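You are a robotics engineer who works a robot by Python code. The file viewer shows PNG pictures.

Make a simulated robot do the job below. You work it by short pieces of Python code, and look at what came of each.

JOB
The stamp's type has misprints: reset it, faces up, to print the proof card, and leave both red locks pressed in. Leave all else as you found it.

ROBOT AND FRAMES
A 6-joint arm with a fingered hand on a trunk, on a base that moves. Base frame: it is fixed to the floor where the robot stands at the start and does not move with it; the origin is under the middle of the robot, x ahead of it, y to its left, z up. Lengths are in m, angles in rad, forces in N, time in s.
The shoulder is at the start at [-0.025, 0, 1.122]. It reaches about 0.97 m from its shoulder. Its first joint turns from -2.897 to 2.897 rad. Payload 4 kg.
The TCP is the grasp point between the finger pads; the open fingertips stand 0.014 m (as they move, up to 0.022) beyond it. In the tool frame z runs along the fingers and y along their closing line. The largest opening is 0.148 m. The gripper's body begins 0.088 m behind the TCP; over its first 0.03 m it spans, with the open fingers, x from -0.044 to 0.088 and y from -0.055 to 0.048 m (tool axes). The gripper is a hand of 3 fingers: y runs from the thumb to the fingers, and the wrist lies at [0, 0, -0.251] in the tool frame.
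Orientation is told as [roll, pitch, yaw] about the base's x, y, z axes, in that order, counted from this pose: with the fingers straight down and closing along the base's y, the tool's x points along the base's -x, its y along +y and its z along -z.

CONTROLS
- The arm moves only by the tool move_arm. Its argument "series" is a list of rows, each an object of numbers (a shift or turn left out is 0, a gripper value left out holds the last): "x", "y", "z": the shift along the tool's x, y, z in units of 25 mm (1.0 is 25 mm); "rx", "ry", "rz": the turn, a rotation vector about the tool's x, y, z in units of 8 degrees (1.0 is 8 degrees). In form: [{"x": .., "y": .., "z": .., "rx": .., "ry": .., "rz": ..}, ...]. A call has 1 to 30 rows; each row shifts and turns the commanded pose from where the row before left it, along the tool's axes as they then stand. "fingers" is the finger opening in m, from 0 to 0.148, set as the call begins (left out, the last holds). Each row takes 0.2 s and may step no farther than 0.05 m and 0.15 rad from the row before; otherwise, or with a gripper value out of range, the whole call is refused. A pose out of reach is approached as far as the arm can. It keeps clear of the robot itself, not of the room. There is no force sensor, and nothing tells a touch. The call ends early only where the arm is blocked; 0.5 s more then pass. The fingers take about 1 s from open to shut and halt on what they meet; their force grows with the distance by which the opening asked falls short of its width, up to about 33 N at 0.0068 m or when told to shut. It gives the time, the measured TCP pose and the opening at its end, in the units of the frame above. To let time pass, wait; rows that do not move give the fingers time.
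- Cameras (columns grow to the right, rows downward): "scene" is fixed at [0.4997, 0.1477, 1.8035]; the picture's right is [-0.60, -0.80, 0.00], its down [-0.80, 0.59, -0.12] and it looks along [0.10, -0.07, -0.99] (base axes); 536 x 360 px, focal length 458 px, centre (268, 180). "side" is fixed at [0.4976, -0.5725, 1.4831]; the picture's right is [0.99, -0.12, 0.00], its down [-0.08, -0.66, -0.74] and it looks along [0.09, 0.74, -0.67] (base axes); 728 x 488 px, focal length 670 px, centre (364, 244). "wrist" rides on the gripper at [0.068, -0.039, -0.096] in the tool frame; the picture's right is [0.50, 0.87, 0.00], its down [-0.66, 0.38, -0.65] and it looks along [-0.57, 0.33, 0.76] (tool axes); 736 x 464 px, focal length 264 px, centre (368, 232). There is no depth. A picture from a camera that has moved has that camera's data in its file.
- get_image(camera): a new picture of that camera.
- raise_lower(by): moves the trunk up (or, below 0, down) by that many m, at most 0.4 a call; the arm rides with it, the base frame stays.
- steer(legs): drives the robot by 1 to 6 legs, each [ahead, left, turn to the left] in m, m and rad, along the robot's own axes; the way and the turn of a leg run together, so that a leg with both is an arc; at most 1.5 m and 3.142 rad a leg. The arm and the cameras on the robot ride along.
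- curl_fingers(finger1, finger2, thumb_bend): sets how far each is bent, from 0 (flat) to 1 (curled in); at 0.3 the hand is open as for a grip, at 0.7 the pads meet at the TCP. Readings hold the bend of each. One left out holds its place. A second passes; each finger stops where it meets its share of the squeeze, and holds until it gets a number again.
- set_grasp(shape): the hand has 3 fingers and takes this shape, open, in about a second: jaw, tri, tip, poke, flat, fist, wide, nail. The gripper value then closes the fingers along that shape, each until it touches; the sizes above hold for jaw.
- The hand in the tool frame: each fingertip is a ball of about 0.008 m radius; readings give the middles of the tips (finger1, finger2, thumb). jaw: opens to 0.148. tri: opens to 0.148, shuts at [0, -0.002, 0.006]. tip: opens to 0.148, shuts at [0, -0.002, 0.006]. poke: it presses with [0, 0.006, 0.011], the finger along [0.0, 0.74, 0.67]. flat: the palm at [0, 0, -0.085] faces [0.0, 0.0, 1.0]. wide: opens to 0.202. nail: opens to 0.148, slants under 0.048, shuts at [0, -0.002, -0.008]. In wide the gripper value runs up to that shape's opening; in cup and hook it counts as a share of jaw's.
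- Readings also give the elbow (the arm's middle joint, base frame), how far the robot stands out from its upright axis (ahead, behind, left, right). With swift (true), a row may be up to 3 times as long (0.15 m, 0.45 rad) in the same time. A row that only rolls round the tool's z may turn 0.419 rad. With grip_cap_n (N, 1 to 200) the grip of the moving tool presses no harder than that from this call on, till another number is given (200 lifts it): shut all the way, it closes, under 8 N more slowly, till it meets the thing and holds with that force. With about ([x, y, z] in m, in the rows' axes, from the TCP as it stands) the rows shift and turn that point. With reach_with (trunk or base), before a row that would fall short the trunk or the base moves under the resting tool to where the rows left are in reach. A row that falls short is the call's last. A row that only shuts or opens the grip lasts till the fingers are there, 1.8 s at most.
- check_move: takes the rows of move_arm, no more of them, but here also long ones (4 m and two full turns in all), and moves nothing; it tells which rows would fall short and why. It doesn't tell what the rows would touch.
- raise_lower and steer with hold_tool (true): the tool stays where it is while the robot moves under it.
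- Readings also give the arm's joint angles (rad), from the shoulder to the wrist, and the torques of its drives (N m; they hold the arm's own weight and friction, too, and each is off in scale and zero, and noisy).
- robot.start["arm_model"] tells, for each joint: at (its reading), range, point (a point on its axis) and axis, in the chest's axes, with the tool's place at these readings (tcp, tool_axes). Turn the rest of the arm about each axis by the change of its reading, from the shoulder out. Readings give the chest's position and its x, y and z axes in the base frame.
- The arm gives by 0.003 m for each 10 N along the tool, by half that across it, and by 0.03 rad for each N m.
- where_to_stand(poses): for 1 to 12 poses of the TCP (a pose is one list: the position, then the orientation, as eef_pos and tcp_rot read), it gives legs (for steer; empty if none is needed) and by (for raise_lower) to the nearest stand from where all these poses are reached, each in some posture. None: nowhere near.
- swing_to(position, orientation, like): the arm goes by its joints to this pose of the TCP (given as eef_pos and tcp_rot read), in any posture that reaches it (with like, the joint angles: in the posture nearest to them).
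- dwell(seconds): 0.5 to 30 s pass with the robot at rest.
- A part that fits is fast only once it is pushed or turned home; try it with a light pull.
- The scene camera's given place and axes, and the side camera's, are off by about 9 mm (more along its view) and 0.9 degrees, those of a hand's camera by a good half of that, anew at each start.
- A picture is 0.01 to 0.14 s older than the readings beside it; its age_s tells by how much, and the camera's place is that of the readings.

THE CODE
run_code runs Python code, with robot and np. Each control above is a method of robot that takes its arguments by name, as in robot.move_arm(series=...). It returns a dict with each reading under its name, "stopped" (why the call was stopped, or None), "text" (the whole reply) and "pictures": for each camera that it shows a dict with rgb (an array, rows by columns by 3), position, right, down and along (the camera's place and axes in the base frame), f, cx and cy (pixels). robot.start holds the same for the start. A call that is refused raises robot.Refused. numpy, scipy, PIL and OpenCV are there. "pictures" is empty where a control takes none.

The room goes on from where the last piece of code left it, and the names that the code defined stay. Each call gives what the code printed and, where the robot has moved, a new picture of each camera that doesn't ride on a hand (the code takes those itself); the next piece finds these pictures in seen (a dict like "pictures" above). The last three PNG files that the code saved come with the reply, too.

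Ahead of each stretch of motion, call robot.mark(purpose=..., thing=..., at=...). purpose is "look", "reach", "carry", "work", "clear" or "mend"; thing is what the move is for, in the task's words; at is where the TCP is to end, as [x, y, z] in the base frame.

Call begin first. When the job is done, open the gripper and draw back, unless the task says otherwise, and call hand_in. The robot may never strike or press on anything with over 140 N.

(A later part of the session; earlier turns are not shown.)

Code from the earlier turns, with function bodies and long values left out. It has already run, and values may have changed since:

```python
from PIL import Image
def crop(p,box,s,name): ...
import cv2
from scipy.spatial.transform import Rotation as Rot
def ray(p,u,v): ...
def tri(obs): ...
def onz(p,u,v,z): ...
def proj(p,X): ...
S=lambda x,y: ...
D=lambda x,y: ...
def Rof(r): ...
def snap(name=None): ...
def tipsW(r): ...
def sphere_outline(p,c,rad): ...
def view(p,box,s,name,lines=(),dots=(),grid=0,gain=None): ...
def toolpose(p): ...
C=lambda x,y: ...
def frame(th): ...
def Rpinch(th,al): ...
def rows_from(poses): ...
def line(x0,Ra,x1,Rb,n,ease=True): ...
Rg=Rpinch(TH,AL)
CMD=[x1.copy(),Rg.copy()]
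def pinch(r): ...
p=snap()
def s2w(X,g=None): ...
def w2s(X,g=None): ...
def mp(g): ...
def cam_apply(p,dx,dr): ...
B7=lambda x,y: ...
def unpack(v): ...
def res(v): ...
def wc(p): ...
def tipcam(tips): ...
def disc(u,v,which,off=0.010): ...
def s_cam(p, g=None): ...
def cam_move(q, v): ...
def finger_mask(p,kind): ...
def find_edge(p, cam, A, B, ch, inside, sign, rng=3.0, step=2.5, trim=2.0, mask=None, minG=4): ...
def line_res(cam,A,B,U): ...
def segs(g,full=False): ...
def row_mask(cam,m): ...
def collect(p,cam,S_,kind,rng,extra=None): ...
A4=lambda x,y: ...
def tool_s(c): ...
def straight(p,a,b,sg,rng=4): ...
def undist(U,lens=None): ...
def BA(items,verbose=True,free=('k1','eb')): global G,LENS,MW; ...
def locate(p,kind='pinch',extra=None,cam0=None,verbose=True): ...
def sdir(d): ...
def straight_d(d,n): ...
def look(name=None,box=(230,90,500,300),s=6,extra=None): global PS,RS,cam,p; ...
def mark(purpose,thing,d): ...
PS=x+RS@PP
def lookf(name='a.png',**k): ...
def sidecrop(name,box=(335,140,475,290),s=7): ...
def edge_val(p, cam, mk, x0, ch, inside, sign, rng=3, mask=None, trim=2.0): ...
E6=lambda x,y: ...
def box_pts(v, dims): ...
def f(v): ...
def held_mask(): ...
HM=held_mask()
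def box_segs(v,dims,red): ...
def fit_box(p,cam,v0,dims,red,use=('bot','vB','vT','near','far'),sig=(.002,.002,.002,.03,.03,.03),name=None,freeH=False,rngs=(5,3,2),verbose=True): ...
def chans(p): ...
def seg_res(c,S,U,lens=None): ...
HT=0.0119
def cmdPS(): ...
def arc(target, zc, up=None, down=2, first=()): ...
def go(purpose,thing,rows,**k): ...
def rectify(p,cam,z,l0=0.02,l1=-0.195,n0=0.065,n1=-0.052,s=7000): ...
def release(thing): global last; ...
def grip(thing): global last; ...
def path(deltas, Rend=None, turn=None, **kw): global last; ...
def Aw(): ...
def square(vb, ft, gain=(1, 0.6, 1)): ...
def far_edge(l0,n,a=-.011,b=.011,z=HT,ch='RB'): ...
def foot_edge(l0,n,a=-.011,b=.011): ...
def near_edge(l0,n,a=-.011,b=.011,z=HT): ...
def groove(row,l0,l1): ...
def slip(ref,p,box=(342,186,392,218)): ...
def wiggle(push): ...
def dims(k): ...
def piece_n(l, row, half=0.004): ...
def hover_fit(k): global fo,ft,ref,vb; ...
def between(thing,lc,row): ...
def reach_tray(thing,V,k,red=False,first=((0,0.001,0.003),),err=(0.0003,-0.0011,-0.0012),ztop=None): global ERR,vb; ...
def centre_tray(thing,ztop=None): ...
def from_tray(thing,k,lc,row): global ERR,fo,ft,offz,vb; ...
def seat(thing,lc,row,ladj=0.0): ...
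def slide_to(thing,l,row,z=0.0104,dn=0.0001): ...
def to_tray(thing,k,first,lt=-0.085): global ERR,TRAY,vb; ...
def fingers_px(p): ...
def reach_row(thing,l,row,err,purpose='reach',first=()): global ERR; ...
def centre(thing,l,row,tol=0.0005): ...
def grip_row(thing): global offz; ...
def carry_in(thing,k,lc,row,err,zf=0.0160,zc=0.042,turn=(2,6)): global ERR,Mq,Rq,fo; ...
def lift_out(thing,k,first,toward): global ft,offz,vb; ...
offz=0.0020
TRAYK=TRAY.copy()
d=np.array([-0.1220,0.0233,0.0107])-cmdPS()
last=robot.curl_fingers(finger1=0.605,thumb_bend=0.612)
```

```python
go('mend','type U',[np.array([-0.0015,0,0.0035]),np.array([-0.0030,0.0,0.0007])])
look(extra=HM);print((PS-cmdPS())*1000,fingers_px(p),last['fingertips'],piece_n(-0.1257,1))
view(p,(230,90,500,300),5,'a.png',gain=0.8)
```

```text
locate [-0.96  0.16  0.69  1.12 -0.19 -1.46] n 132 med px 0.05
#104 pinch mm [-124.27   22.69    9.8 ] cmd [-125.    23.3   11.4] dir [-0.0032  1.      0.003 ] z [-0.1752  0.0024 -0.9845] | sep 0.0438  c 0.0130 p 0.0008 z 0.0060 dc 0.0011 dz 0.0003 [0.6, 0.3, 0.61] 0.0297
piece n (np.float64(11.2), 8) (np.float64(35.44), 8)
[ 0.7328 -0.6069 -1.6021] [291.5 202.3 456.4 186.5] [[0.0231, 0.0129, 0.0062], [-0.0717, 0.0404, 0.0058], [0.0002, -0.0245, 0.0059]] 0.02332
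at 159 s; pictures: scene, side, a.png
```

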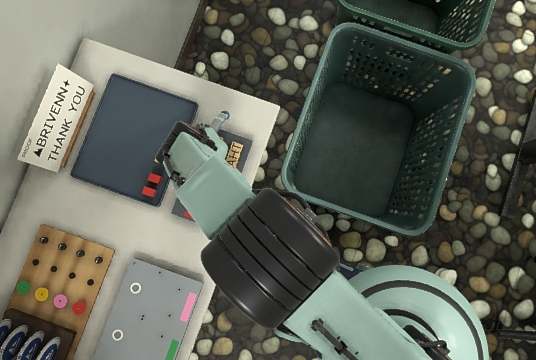

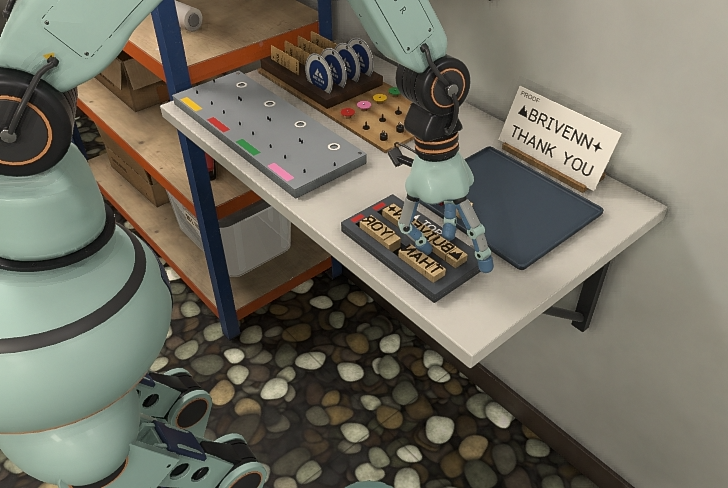

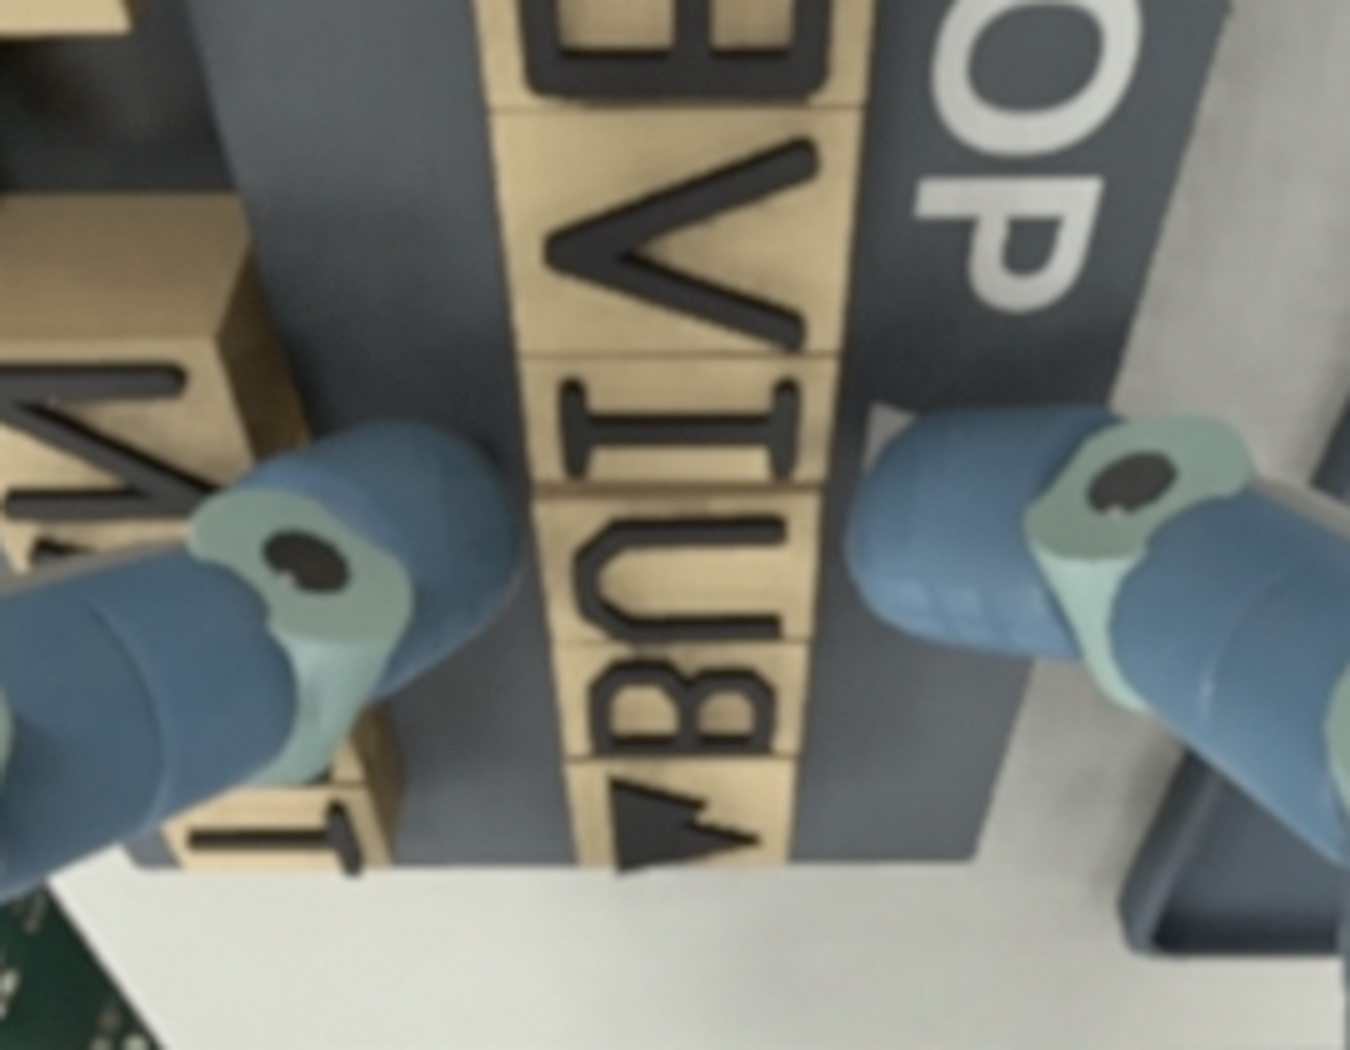

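```python
go('mend','type U',[np.array([0.0,0.0,0.0007])])
look(extra=HM);print((PS-cmdPS())*1000,fingers_px(p),last['fingertips'])
if 0.0101<PS[2]<0.0110 and abs(PS[1]-0.0227)<0.0006:
    grip_row('type U');print(last['gripper_width'],offz,last['fingertips'])
    Image.fromarray(rectify(p,cam,HT,n0=0.045,n1=-0.042)).save('c.png')
```

```text
locate [ 0.2  -0.93  0.57 -0.24  0.17 -0.47] n 129 med px 0.06
#105 pinch mm [-123.99   23.51   10.85] cmd [-125.    23.3   12.1] dir [-0.0031  1.      0.0026] z [-0.1748  0.002  -0.9846] | sep 0.0438  c 0.0130 p 0.0008 z 0.0060 dc 0.0011 dz 0.0003 [0.6, 0.3, 0.61] 0.0297
[ 1.014   0.2051 -1.2495] [291.5 202.3 456.4 186.5] [[0.0231, 0.0129, 0.0062], [-0.0717, 0.0404, 0.0058], [0.0002, -0.0245, 0.0059]]
at 160 s; pictures: scene, side
```

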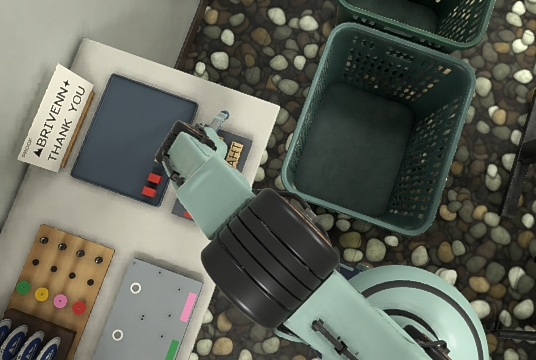

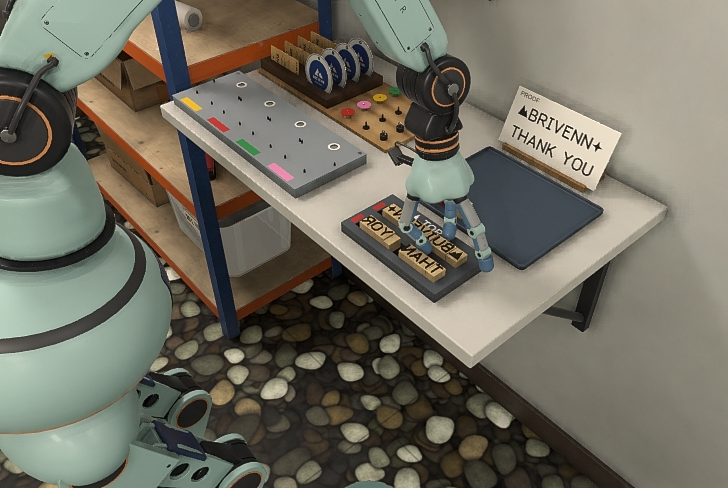

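```python
go('mend','type U',[np.array([0.0005,0,0.003]),np.array([-0.0002,0.0,-0.0001])])
look(extra=HM);print((PS-cmdPS())*1000,fingers_px(p),last['fingertips'])
if 0.00995<PS[2]<0.0110 and abs(PS[1]-0.0226)<0.00055:
    grip_row('type U');print(last['gripper_width'],offz,last['fingertips'])
    Image.fromarray(rectify(p,cam,HT,n0=0.045,n1=-0.042)).save('c.png')
```

```text
locate [-0.54 -0.03  0.02  0.62 -0.11 -0.59] n 131 med px 0.06
#106 pinch mm [-124.33   22.71   10.44] cmd [-125.2   23.3   12. ] dir [-0.0032  1.      0.0033] z [-0.1752  0.0027 -0.9845] | sep 0.0438  c 0.0130 p 0.0008 z 0.0060 dc 0.0011 dz 0.0003 [0.6, 0.3, 0.61] 0.0297
[ 0.8734 -0.5905 -1.5616] [291.5 202.2 456.5 186.5] [[0.0231, 0.0129, 0.0062], [-0.0717, 0.0404, 0.0058], [0.0002, -0.0245, 0.0059]]
locate [-0.54 -0.04  0.22  0.95 -0.32 -0.82] n 129 med px 0.05
#107 pinch mm [-124.09   22.61   10.7 ] cmd [-125.2   23.3   12. ] dir [-0.0031  1.      0.0036] z [-0.1748  0.003  -0.9846] | sep 0.0375  c 0.0100 p -0.0001 z 0.0063 dc -0.0013 dz 0.0001 [0.63, 0.3, 0.63] 0.0214
[301.6 205.9 440.7 193.4]
0.0214 0.0009994655573148663 [[0.0174, 0.0115, 0.0064], [-0.0717, 0.0404, 0.0058], [-0.0002, -0.0216, 0.0063]]
at 162 s; pictures: scene, side, a.png, c.png
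```

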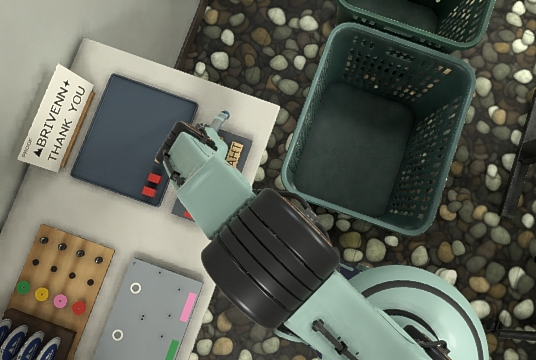

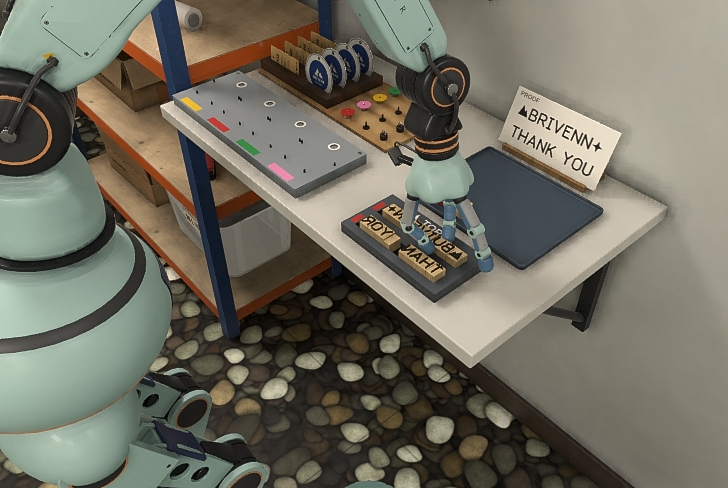

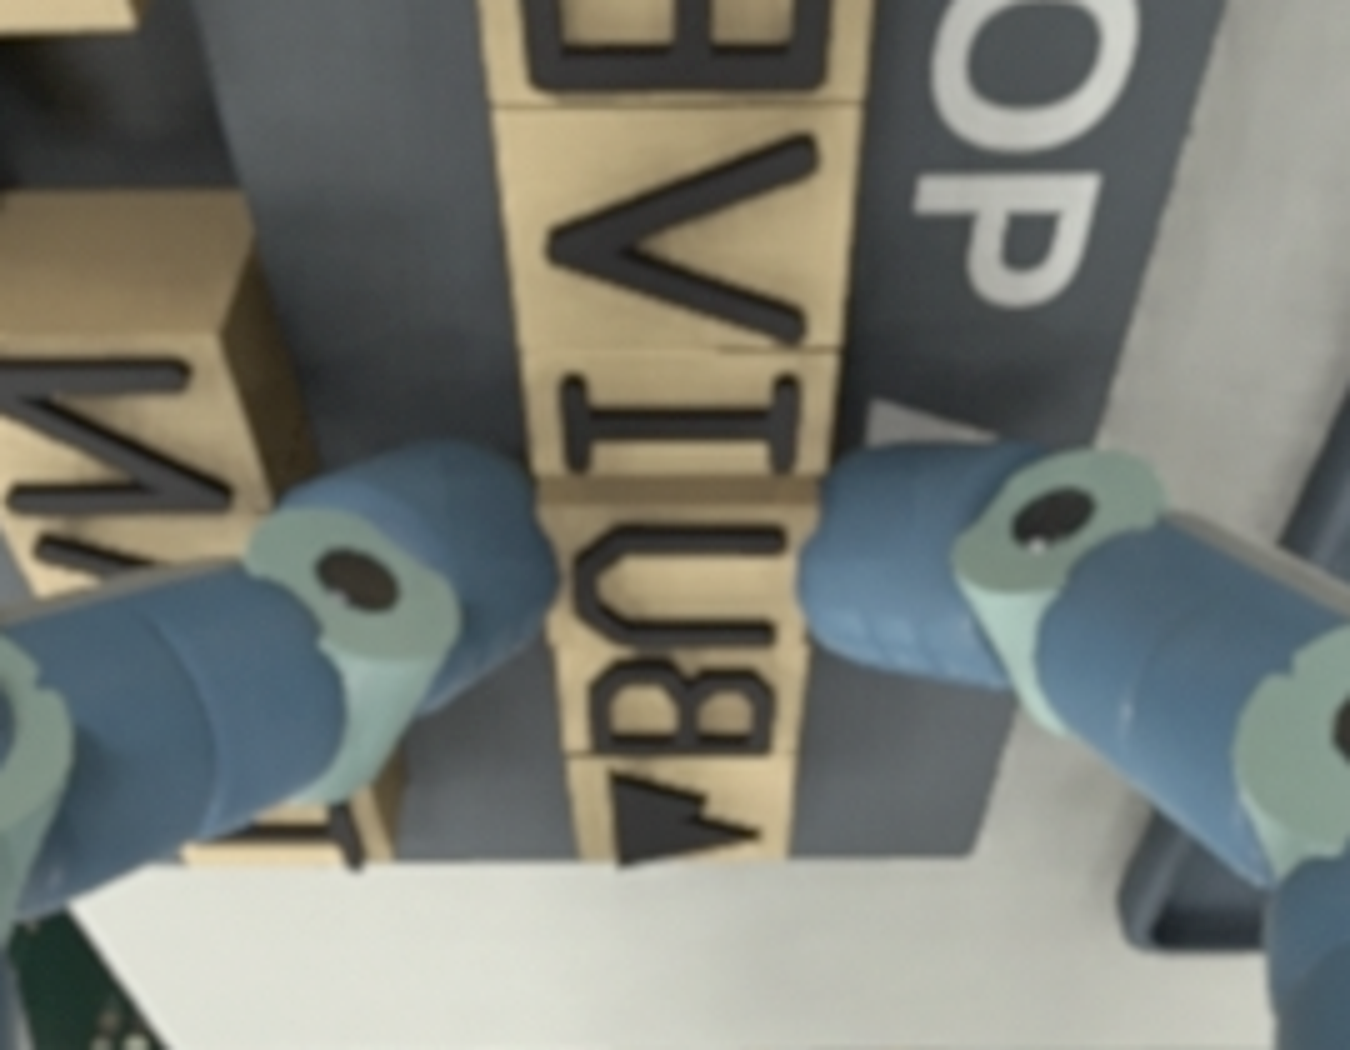

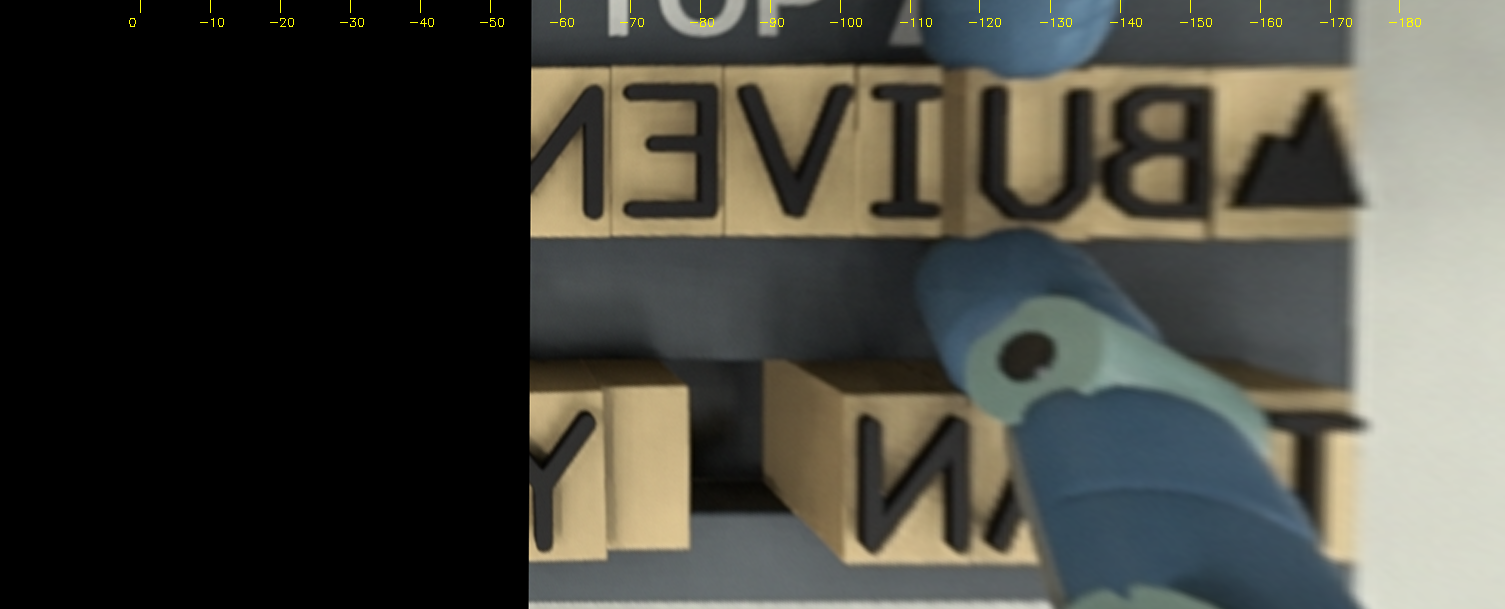

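```python
lift_out('type U','U',[(0.0012,-0.0003,0.0015),(0.0018,-0.0005,0.006)],(0.002,0.028,0))
```

```text
locate [-0.88 -3.24 -4.1   4.32  4.56 -2.57] n 106 med px 0.15
#108 pinch mm [-121.93   47.51   38.64] cmd [-121.4   50.8   43. ] dir [-0.0023  1.      0.0058] z [-0.1791  0.0053 -0.9838] | sep 0.0375  c 0.0100 p -0.0001 z 0.0063 dc -0.0013 dz 0.0001 [0.63, 0.3, 0.63] 0.0214
box top [-125.05   47.79   39.53] rot deg [0.7  0.94 0.7 ] H 21.00 foot [-125.39   48.04   18.54] bot:0.02/0.05(30) vB:-0.00/0.14(10) vT:0.01/0.05(10)
off [-3.1201  0.2779  0.8961] 0.0009994655573148663 0.0214
at 164 s; pictures: scene, side, b.png, c.png
```

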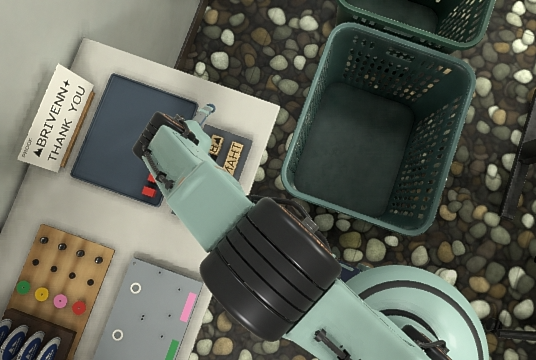

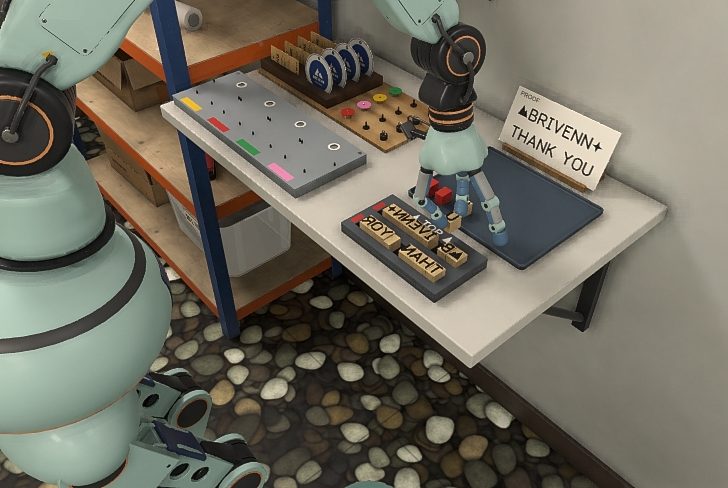

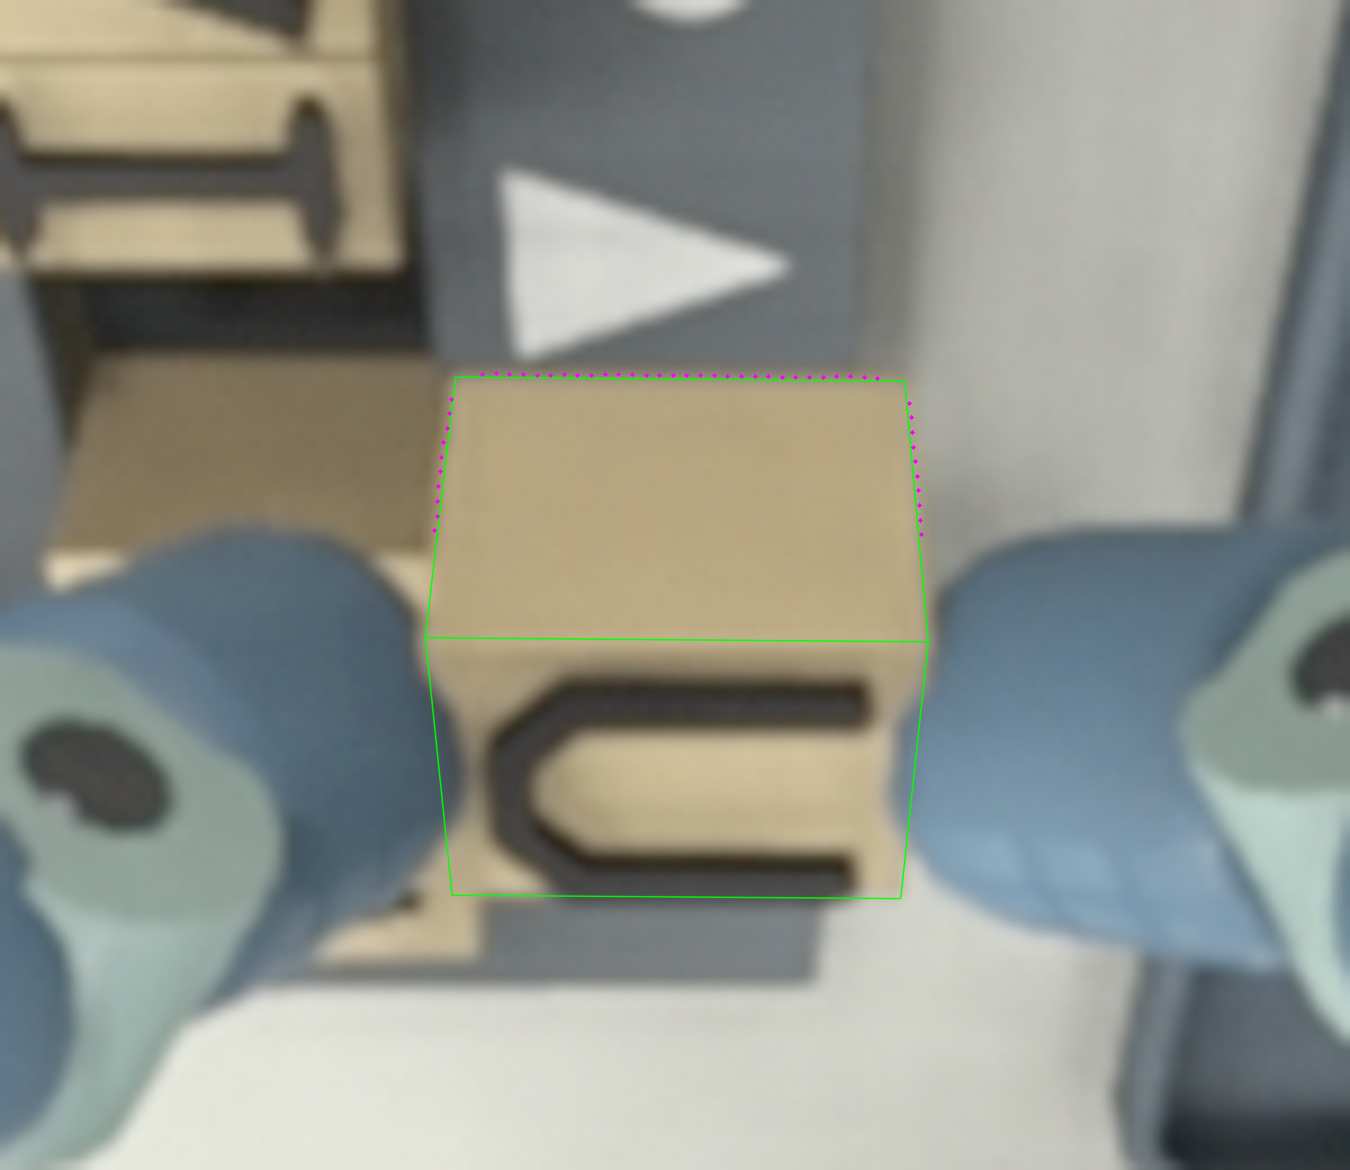

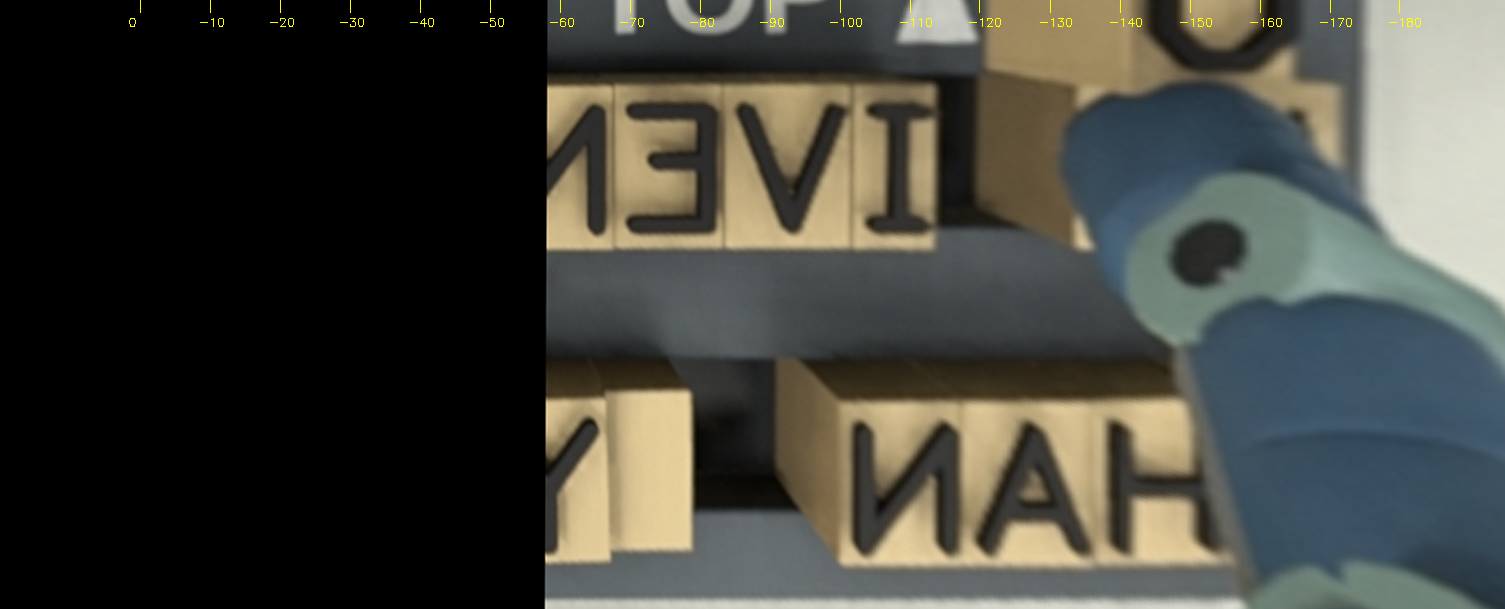

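```python
ref=p;offz=0.0010
ERR=np.array([-0.0003,-0.0008,-0.0009])
go('carry','type U',arc(np.array([-0.117+0.003,0.1220,0.0081-offz]),0.039,down=3))
look(extra=HM);print('act-cmd',(PS-cmdPS())*1000);slip(ref,p)
vb,ft=fit_box(p,cam,np.r_[PS+[-.003,0.0003,offz],0,0,0],dims('U'),False,sig=(.002,.002,.001,.05,.05,.05),name='b.png');print('off',(vb[:3]-PS)*1000,offz)
vk,_=fit_box(p,cam,TRAYK,dims('K'),False,use=('far','tB','tT'),sig=(.003,.003,.003,.0003,.0003,.02));print('K shift',(vk[:3]-TRAYK[:3])*1000)
Image.fromarray(cv2.resize(p['rgb'],None,fx=2,fy=2,interpolation=cv2.INTER_CUBIC)).save('a.png')
print((w2s(np.array(last['eef_pos']))-w2s(CMD[0]))*1000)
```

```text
locate [-2.33  0.45  0.07 -1.15 -0.13  5.16] n 77 med px 0.10
#109 pinch mm [-114.23  121.05    6.83] cmd [-113.7  122.8    8. ] dir [-0.0093  1.      0.0002] z [-0.1733 -0.0014 -0.9849] | sep 0.0375  c 0.0100 p -0.0001 z 0.0063 dc -0.0013 dz 0.0001 [0.63, 0.3, 0.63] 0.021
act-cmd [-0.5281 -1.752  -1.1748]
slip px [-0.08  0.11] deg -0.11 cc 0.914
box top [-117.83  121.45    7.61] rot deg [-1.19  1.49  3.24] H 21.00 foot [-118.36  121.    -13.38] bot:0.26/0.39(30) vB:-0.38/0.14(10) vT:-0.43/0.16(10) near:0.15/0.52(17) far:0.09/0.29(30)
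off [-3.5981  0.4023  0.7813] 0.001
box top [-83.96 122.69   9.98] rot deg [0.03 0.05 3.9 ] H 21.00 foot [-83.98 122.7  -11.02] far:-0.01/0.04(6) tB:-0.00/0.08(26) tT:0.00/0.08(26)
K shift [1.2367 0.4679 1.4569]
[-1.1428 -0.9601 -1.9136]
at 165 s; pictures: scene, side, b.png, a.png
```

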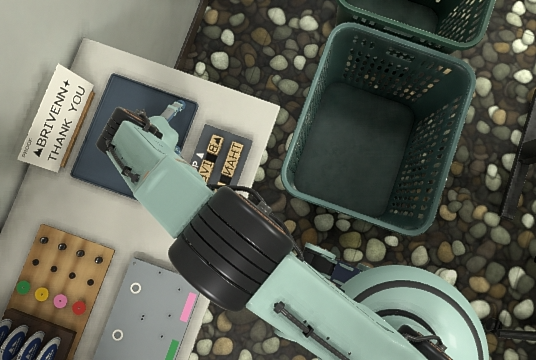

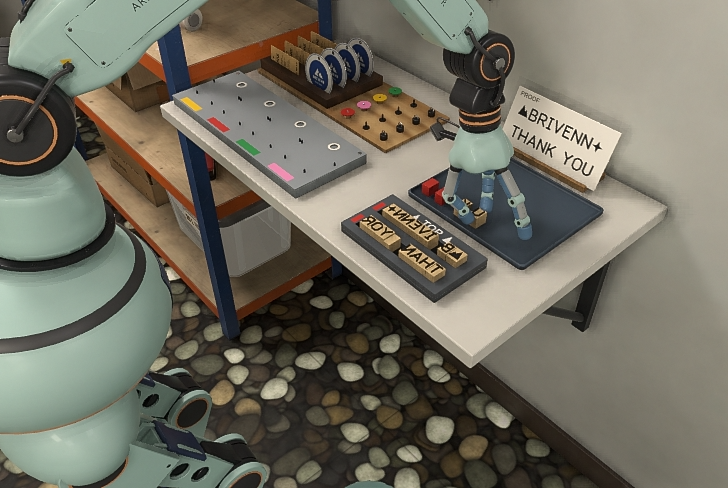

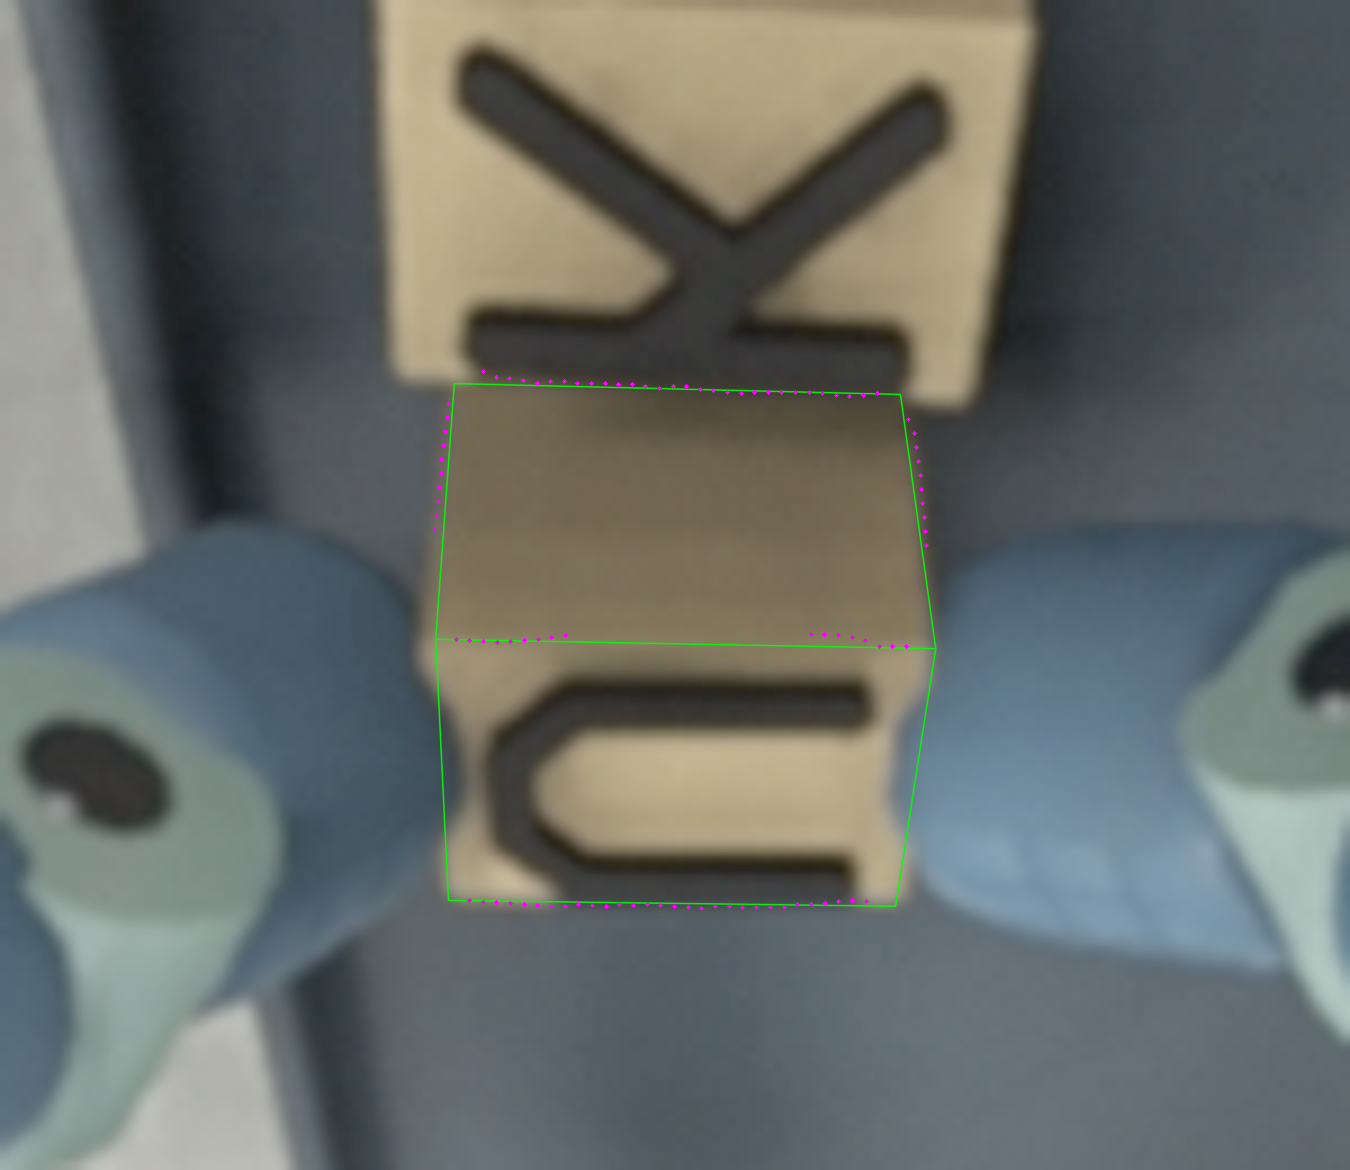

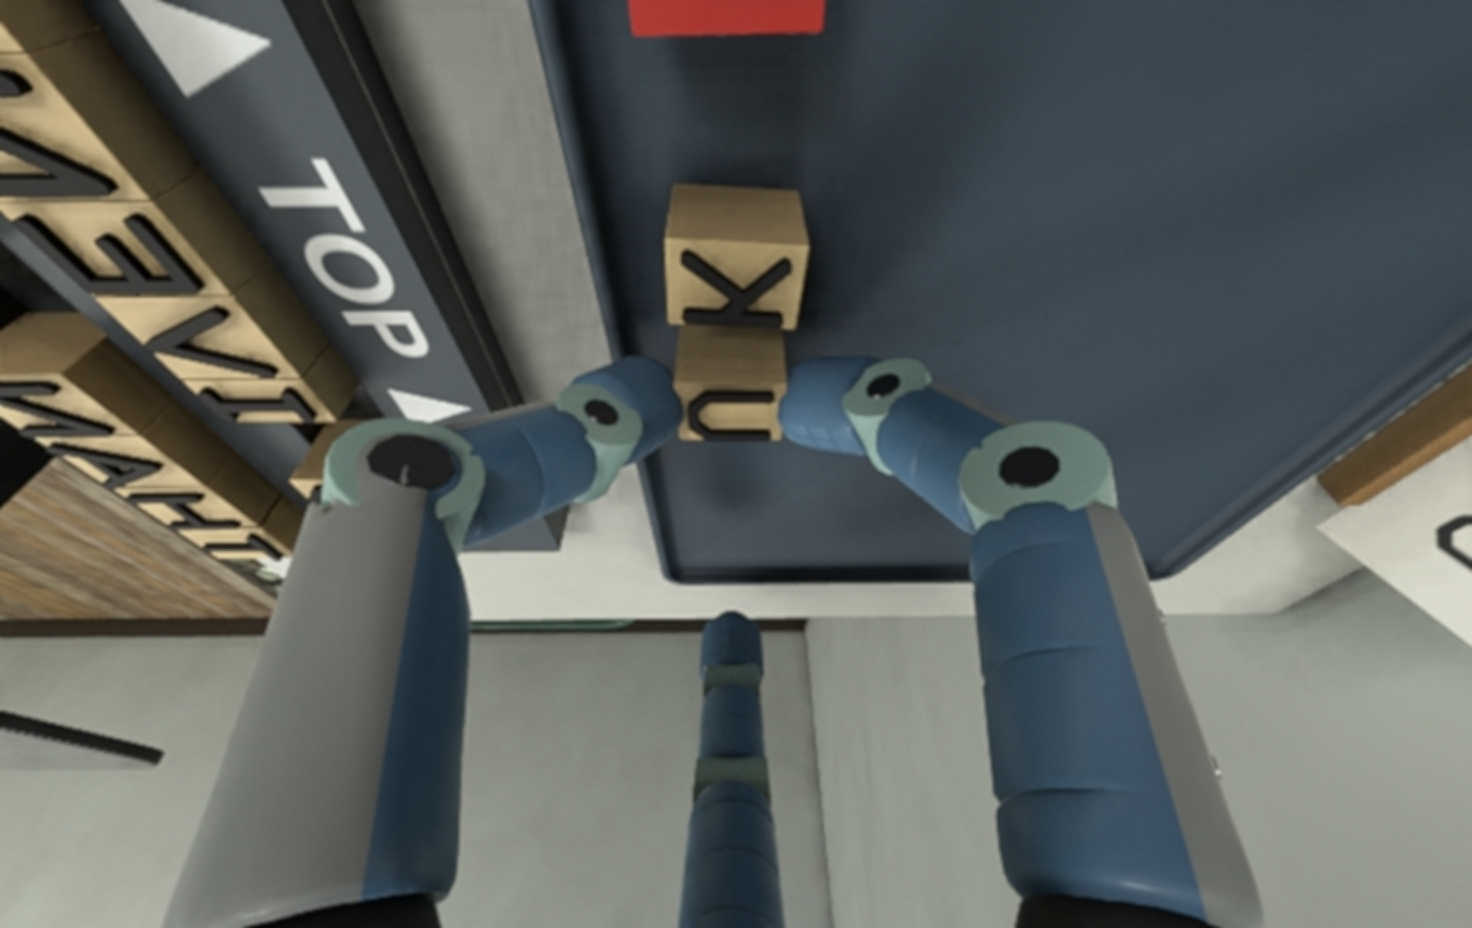

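```python
release('type U');look(extra=HM);print(fingers_px(p))
vb,ft=fit_box(p,cam,np.r_[PS+[-.0018,0.0003,0.0014],0,0,0.02],dims('U'),False,use=('vB','vT','near','far','tB','tT'),sig=(.003,.003,.003,.003,.003,.05))
TRAYU=vb.copy()
vk,_=fit_box(p,cam,TRAYK,dims('K'),False,use=('bot','vB','vT','near','tB','tT'),sig=(.003,.003,.003,.0003,.0003,.02));print('K shift',(vk[:3]-TRAYK[:3])*1000)
ERR=np.array([0.0005,-0.0008,-0.0009]);A=Aw()
Rq=A.T@Rot.from_rotvec([0,0,TRAYK[5]-0.025]).as_matrix()@A@Rg
go('reach','type K',arc(np.r_[TRAYK[0]+0.0008,TRAYK[1]-0.0002,0.0062],0.016,down=2),Rend=Rq,turn=(1,4))
look(extra=HM);print('act-cmd',(PS-cmdPS())*1000,fingers_px(p))
vb,ft=fit_box(p,cam,TRAYK,dims('K'),False,use=('bot','vB','vT','near','tB','tT'),sig=(.003,.003,.003,.003,.003,.05),name='b.png');print('off',(vb[:3]-PS)*1000)
view(p,(230,90,500,300),5,'a.png',gain=0.8)
```

```text
locate [-2.4   0.41  0.12 -0.85 -0.23  5.76] n 77 med px 0.13
#110 pinch mm [-114.34  120.93    7.39] cmd [-113.7  122.8    8. ] dir [-0.0099  1.      0.0015] z [-0.1735 -0.0003 -0.9848] | sep 0.0464  c 0.0138 p 0.0004 z 0.0056 dc 0.0008 dz -0.0003 [0.59, 0.3, 0.6] 0.0325
[285.8 199.9 458.9 186.1]
box top [-115.47  120.89    8.61] rot deg [-0.   -0.33  1.06] H 21.00 foot [-115.35  120.89  -12.39] vB:0.23/0.14(10) vT:0.16/0.17(8) near:0.06/0.05(34) far:0.17/0.21(29) tB:-0.35/0.10(16) tT:-0.19/0.08(16)
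box top [-84.71 122.58   9.47] rot deg [0.03 0.06 3.94] H 21.00 foot [-84.73 122.6  -11.53] bot:0.04/0.09(38) vB:0.09/0.08(9) vT:0.40/0.11(10) near:-0.05/0.15(45) tB:-0.07/0.07(25) tT:-0.13/0.04(25)
K shift [0.4852 0.3668 0.9488]
locate [-0.84 -0.59 -0.44 -0.66  1.69  4.3 ] n 71 med px 0.13
#111 pinch mm [-84.53 122.49   5.8 ] cmd [-84.9  122.82   7.1 ] dir [-0.0468  0.9989 -0.004 ] z [-0.1715 -0.012  -0.9851] | sep 0.0460  c 0.0133 p 0.0001 z 0.0058 dc -0.0002 dz 0.0000 [0.6, 0.3, 0.6] 0.0313
act-cmd [ 0.3662 -0.3284 -1.3006] [287.4 200.5 456.8 185.8]
box top [-84.87 122.31   8.87] rot deg [-0.    0.24  3.5 ] H 21.00 foot [-84.95 122.3  -12.13] bot:0.00/0.09(31) vB:0.22/0.08(11) vT:0.08/0.09(11) near:-0.04/0.14(35) tB:-0.21/0.11(15) tT:-0.07/0.06(15)
off [-0.336  -0.1844  3.068 ]
at 168 s; pictures: scene, side, b.png, a.png
```

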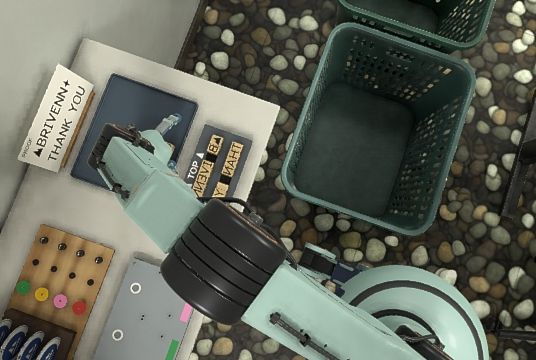

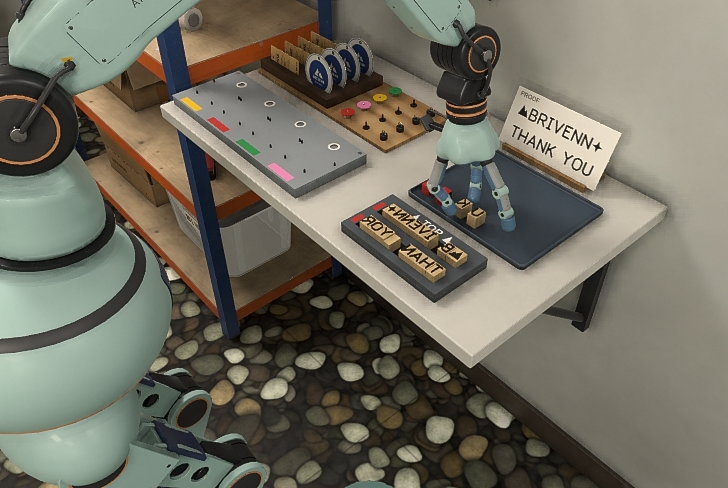

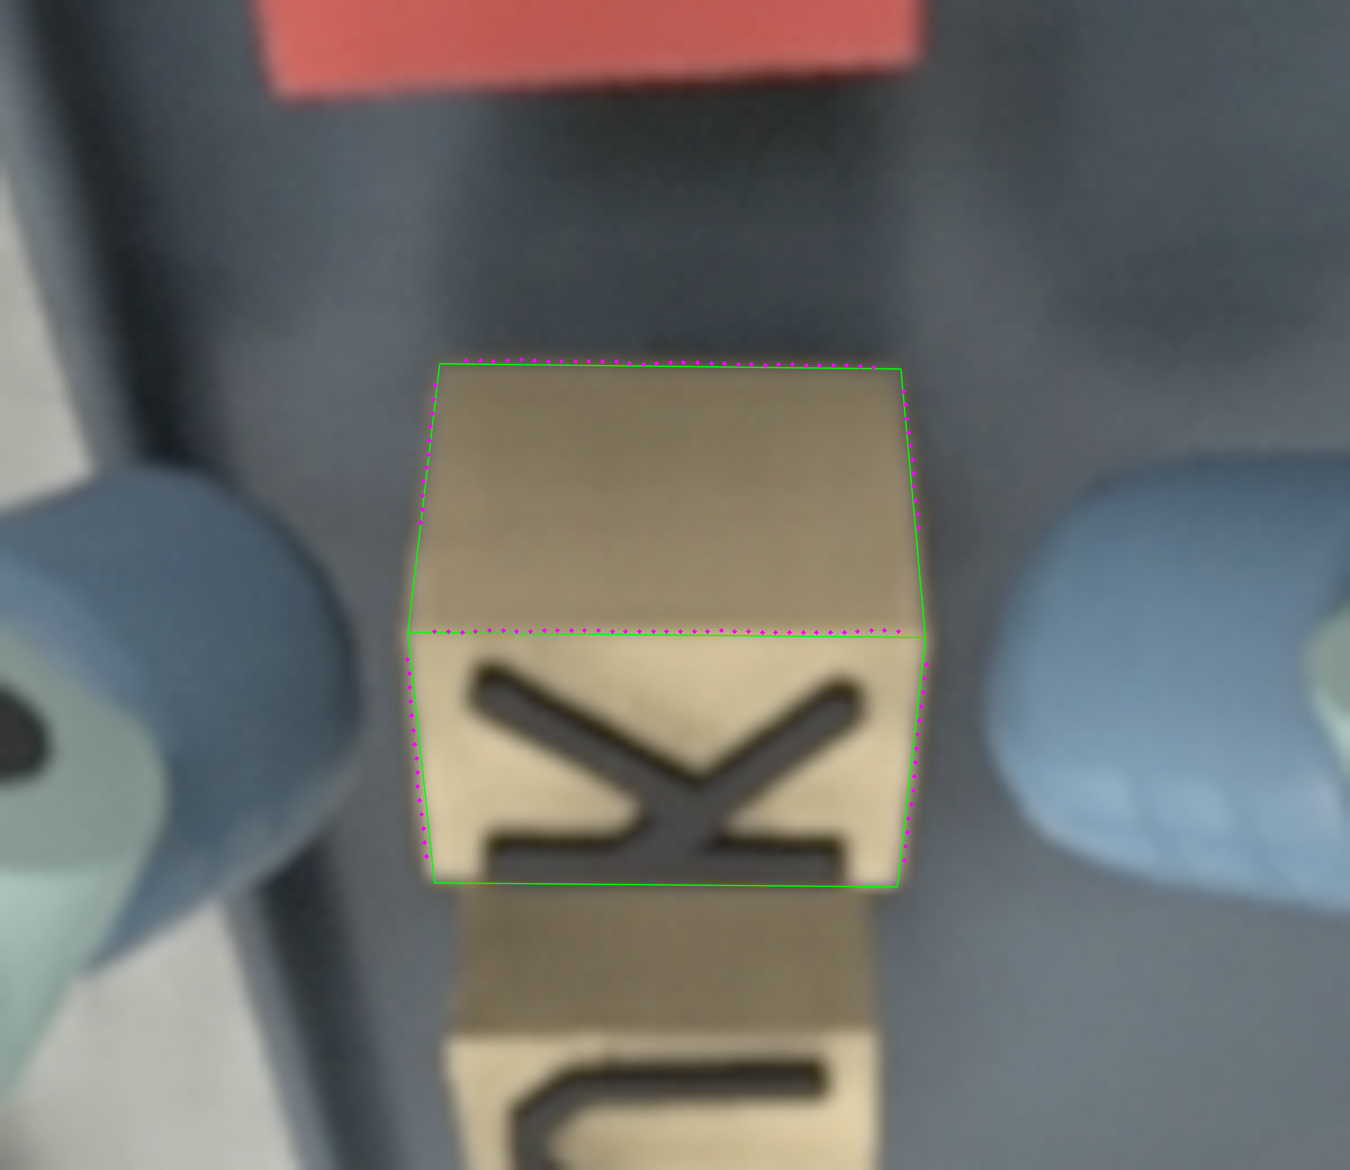

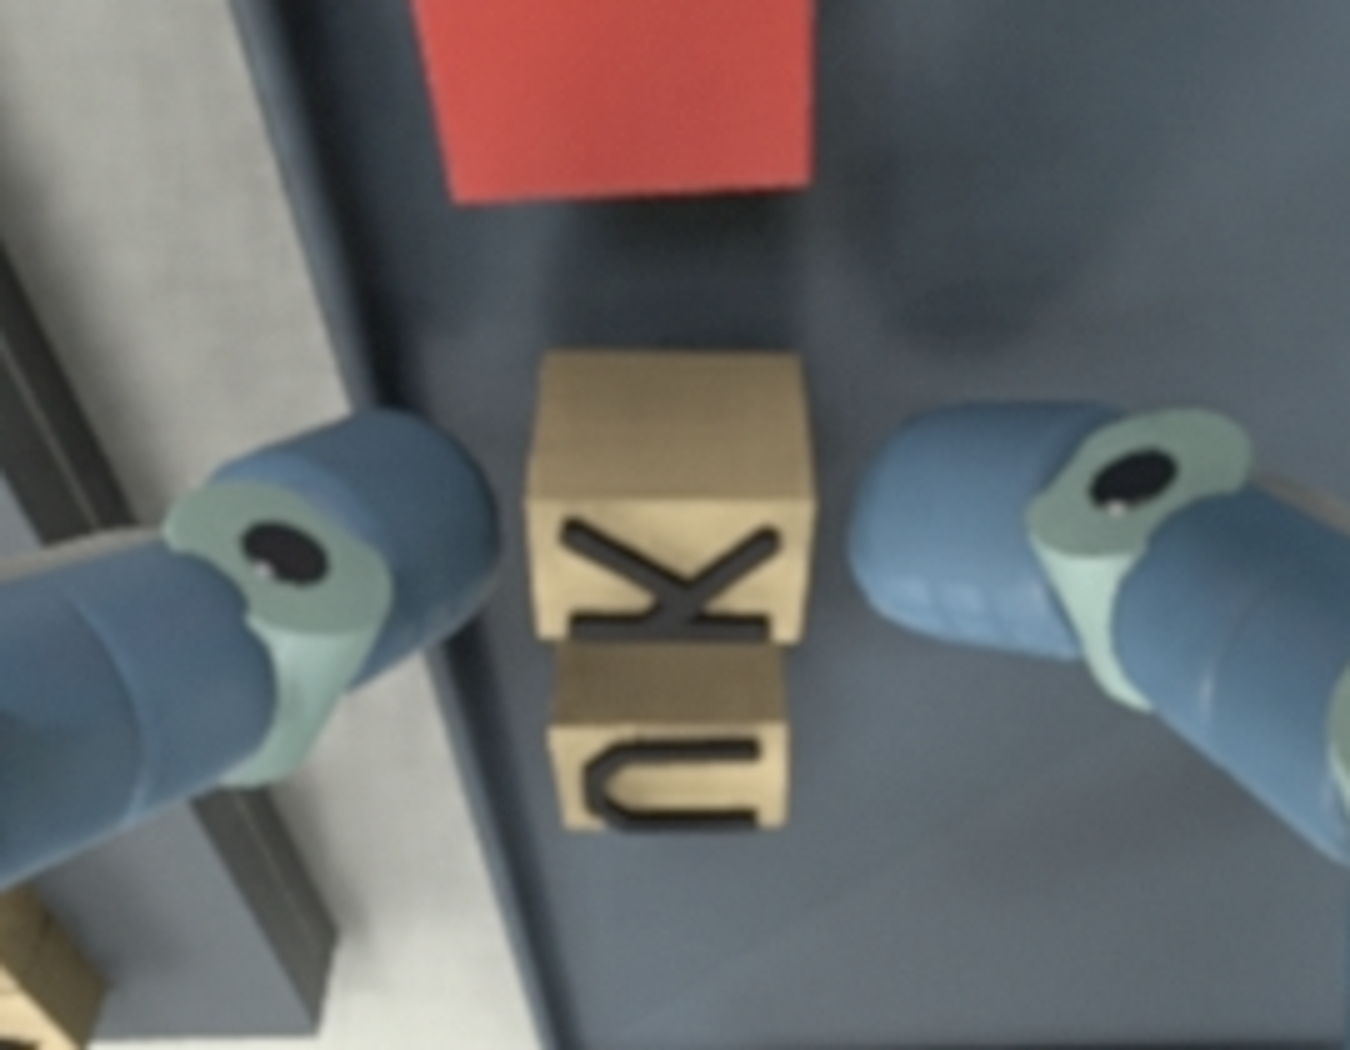

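```python
yaw=vb[5]
grip('type K');look(extra=HM);offz=0.0081-PS[2]
print(fingers_px(p),last['gripper_width'],offz)
vb,ft=fit_box(p,cam,np.r_[vb[0]-0.002,PS[1],0.0081,0,0,yaw],dims('K'),False,sig=(.002,.002,.00015,.05,.05,.05),use=('bot','vB','vT','near'),name='b.png');print('off',(vb[:3]-PS)*1000)
```

```text
locate [-0.82 -0.54 -0.51 -1.06  1.64  4.3 ] n 71 med px 0.18
#112 pinch mm [-84.66 122.42   5.91] cmd [-84.9  122.82   7.1 ] dir [-0.0465  0.9989 -0.0044] z [-0.1713 -0.0123 -0.9851] | sep 0.0355  c 0.0096 p -0.0002 z 0.0060 dc -0.0019 dz 0.0002 [0.64, 0.3, 0.63] 0.0212
[301.3 206.  440.8 195.2] 0.0212 0.0021934473399459354
box top [-87.97 122.6    8.26] rot deg [0.39 0.49 7.83] H 21.00 foot [-88.16 122.73 -12.74] bot:-0.01/0.08(30) vB:-0.08/0.12(11) vT:-0.18/0.17(11) near:0.00/0.12(34)
off [-3.3121  0.181   2.3555]
at 169 s; pictures: scene, side, b.png
```

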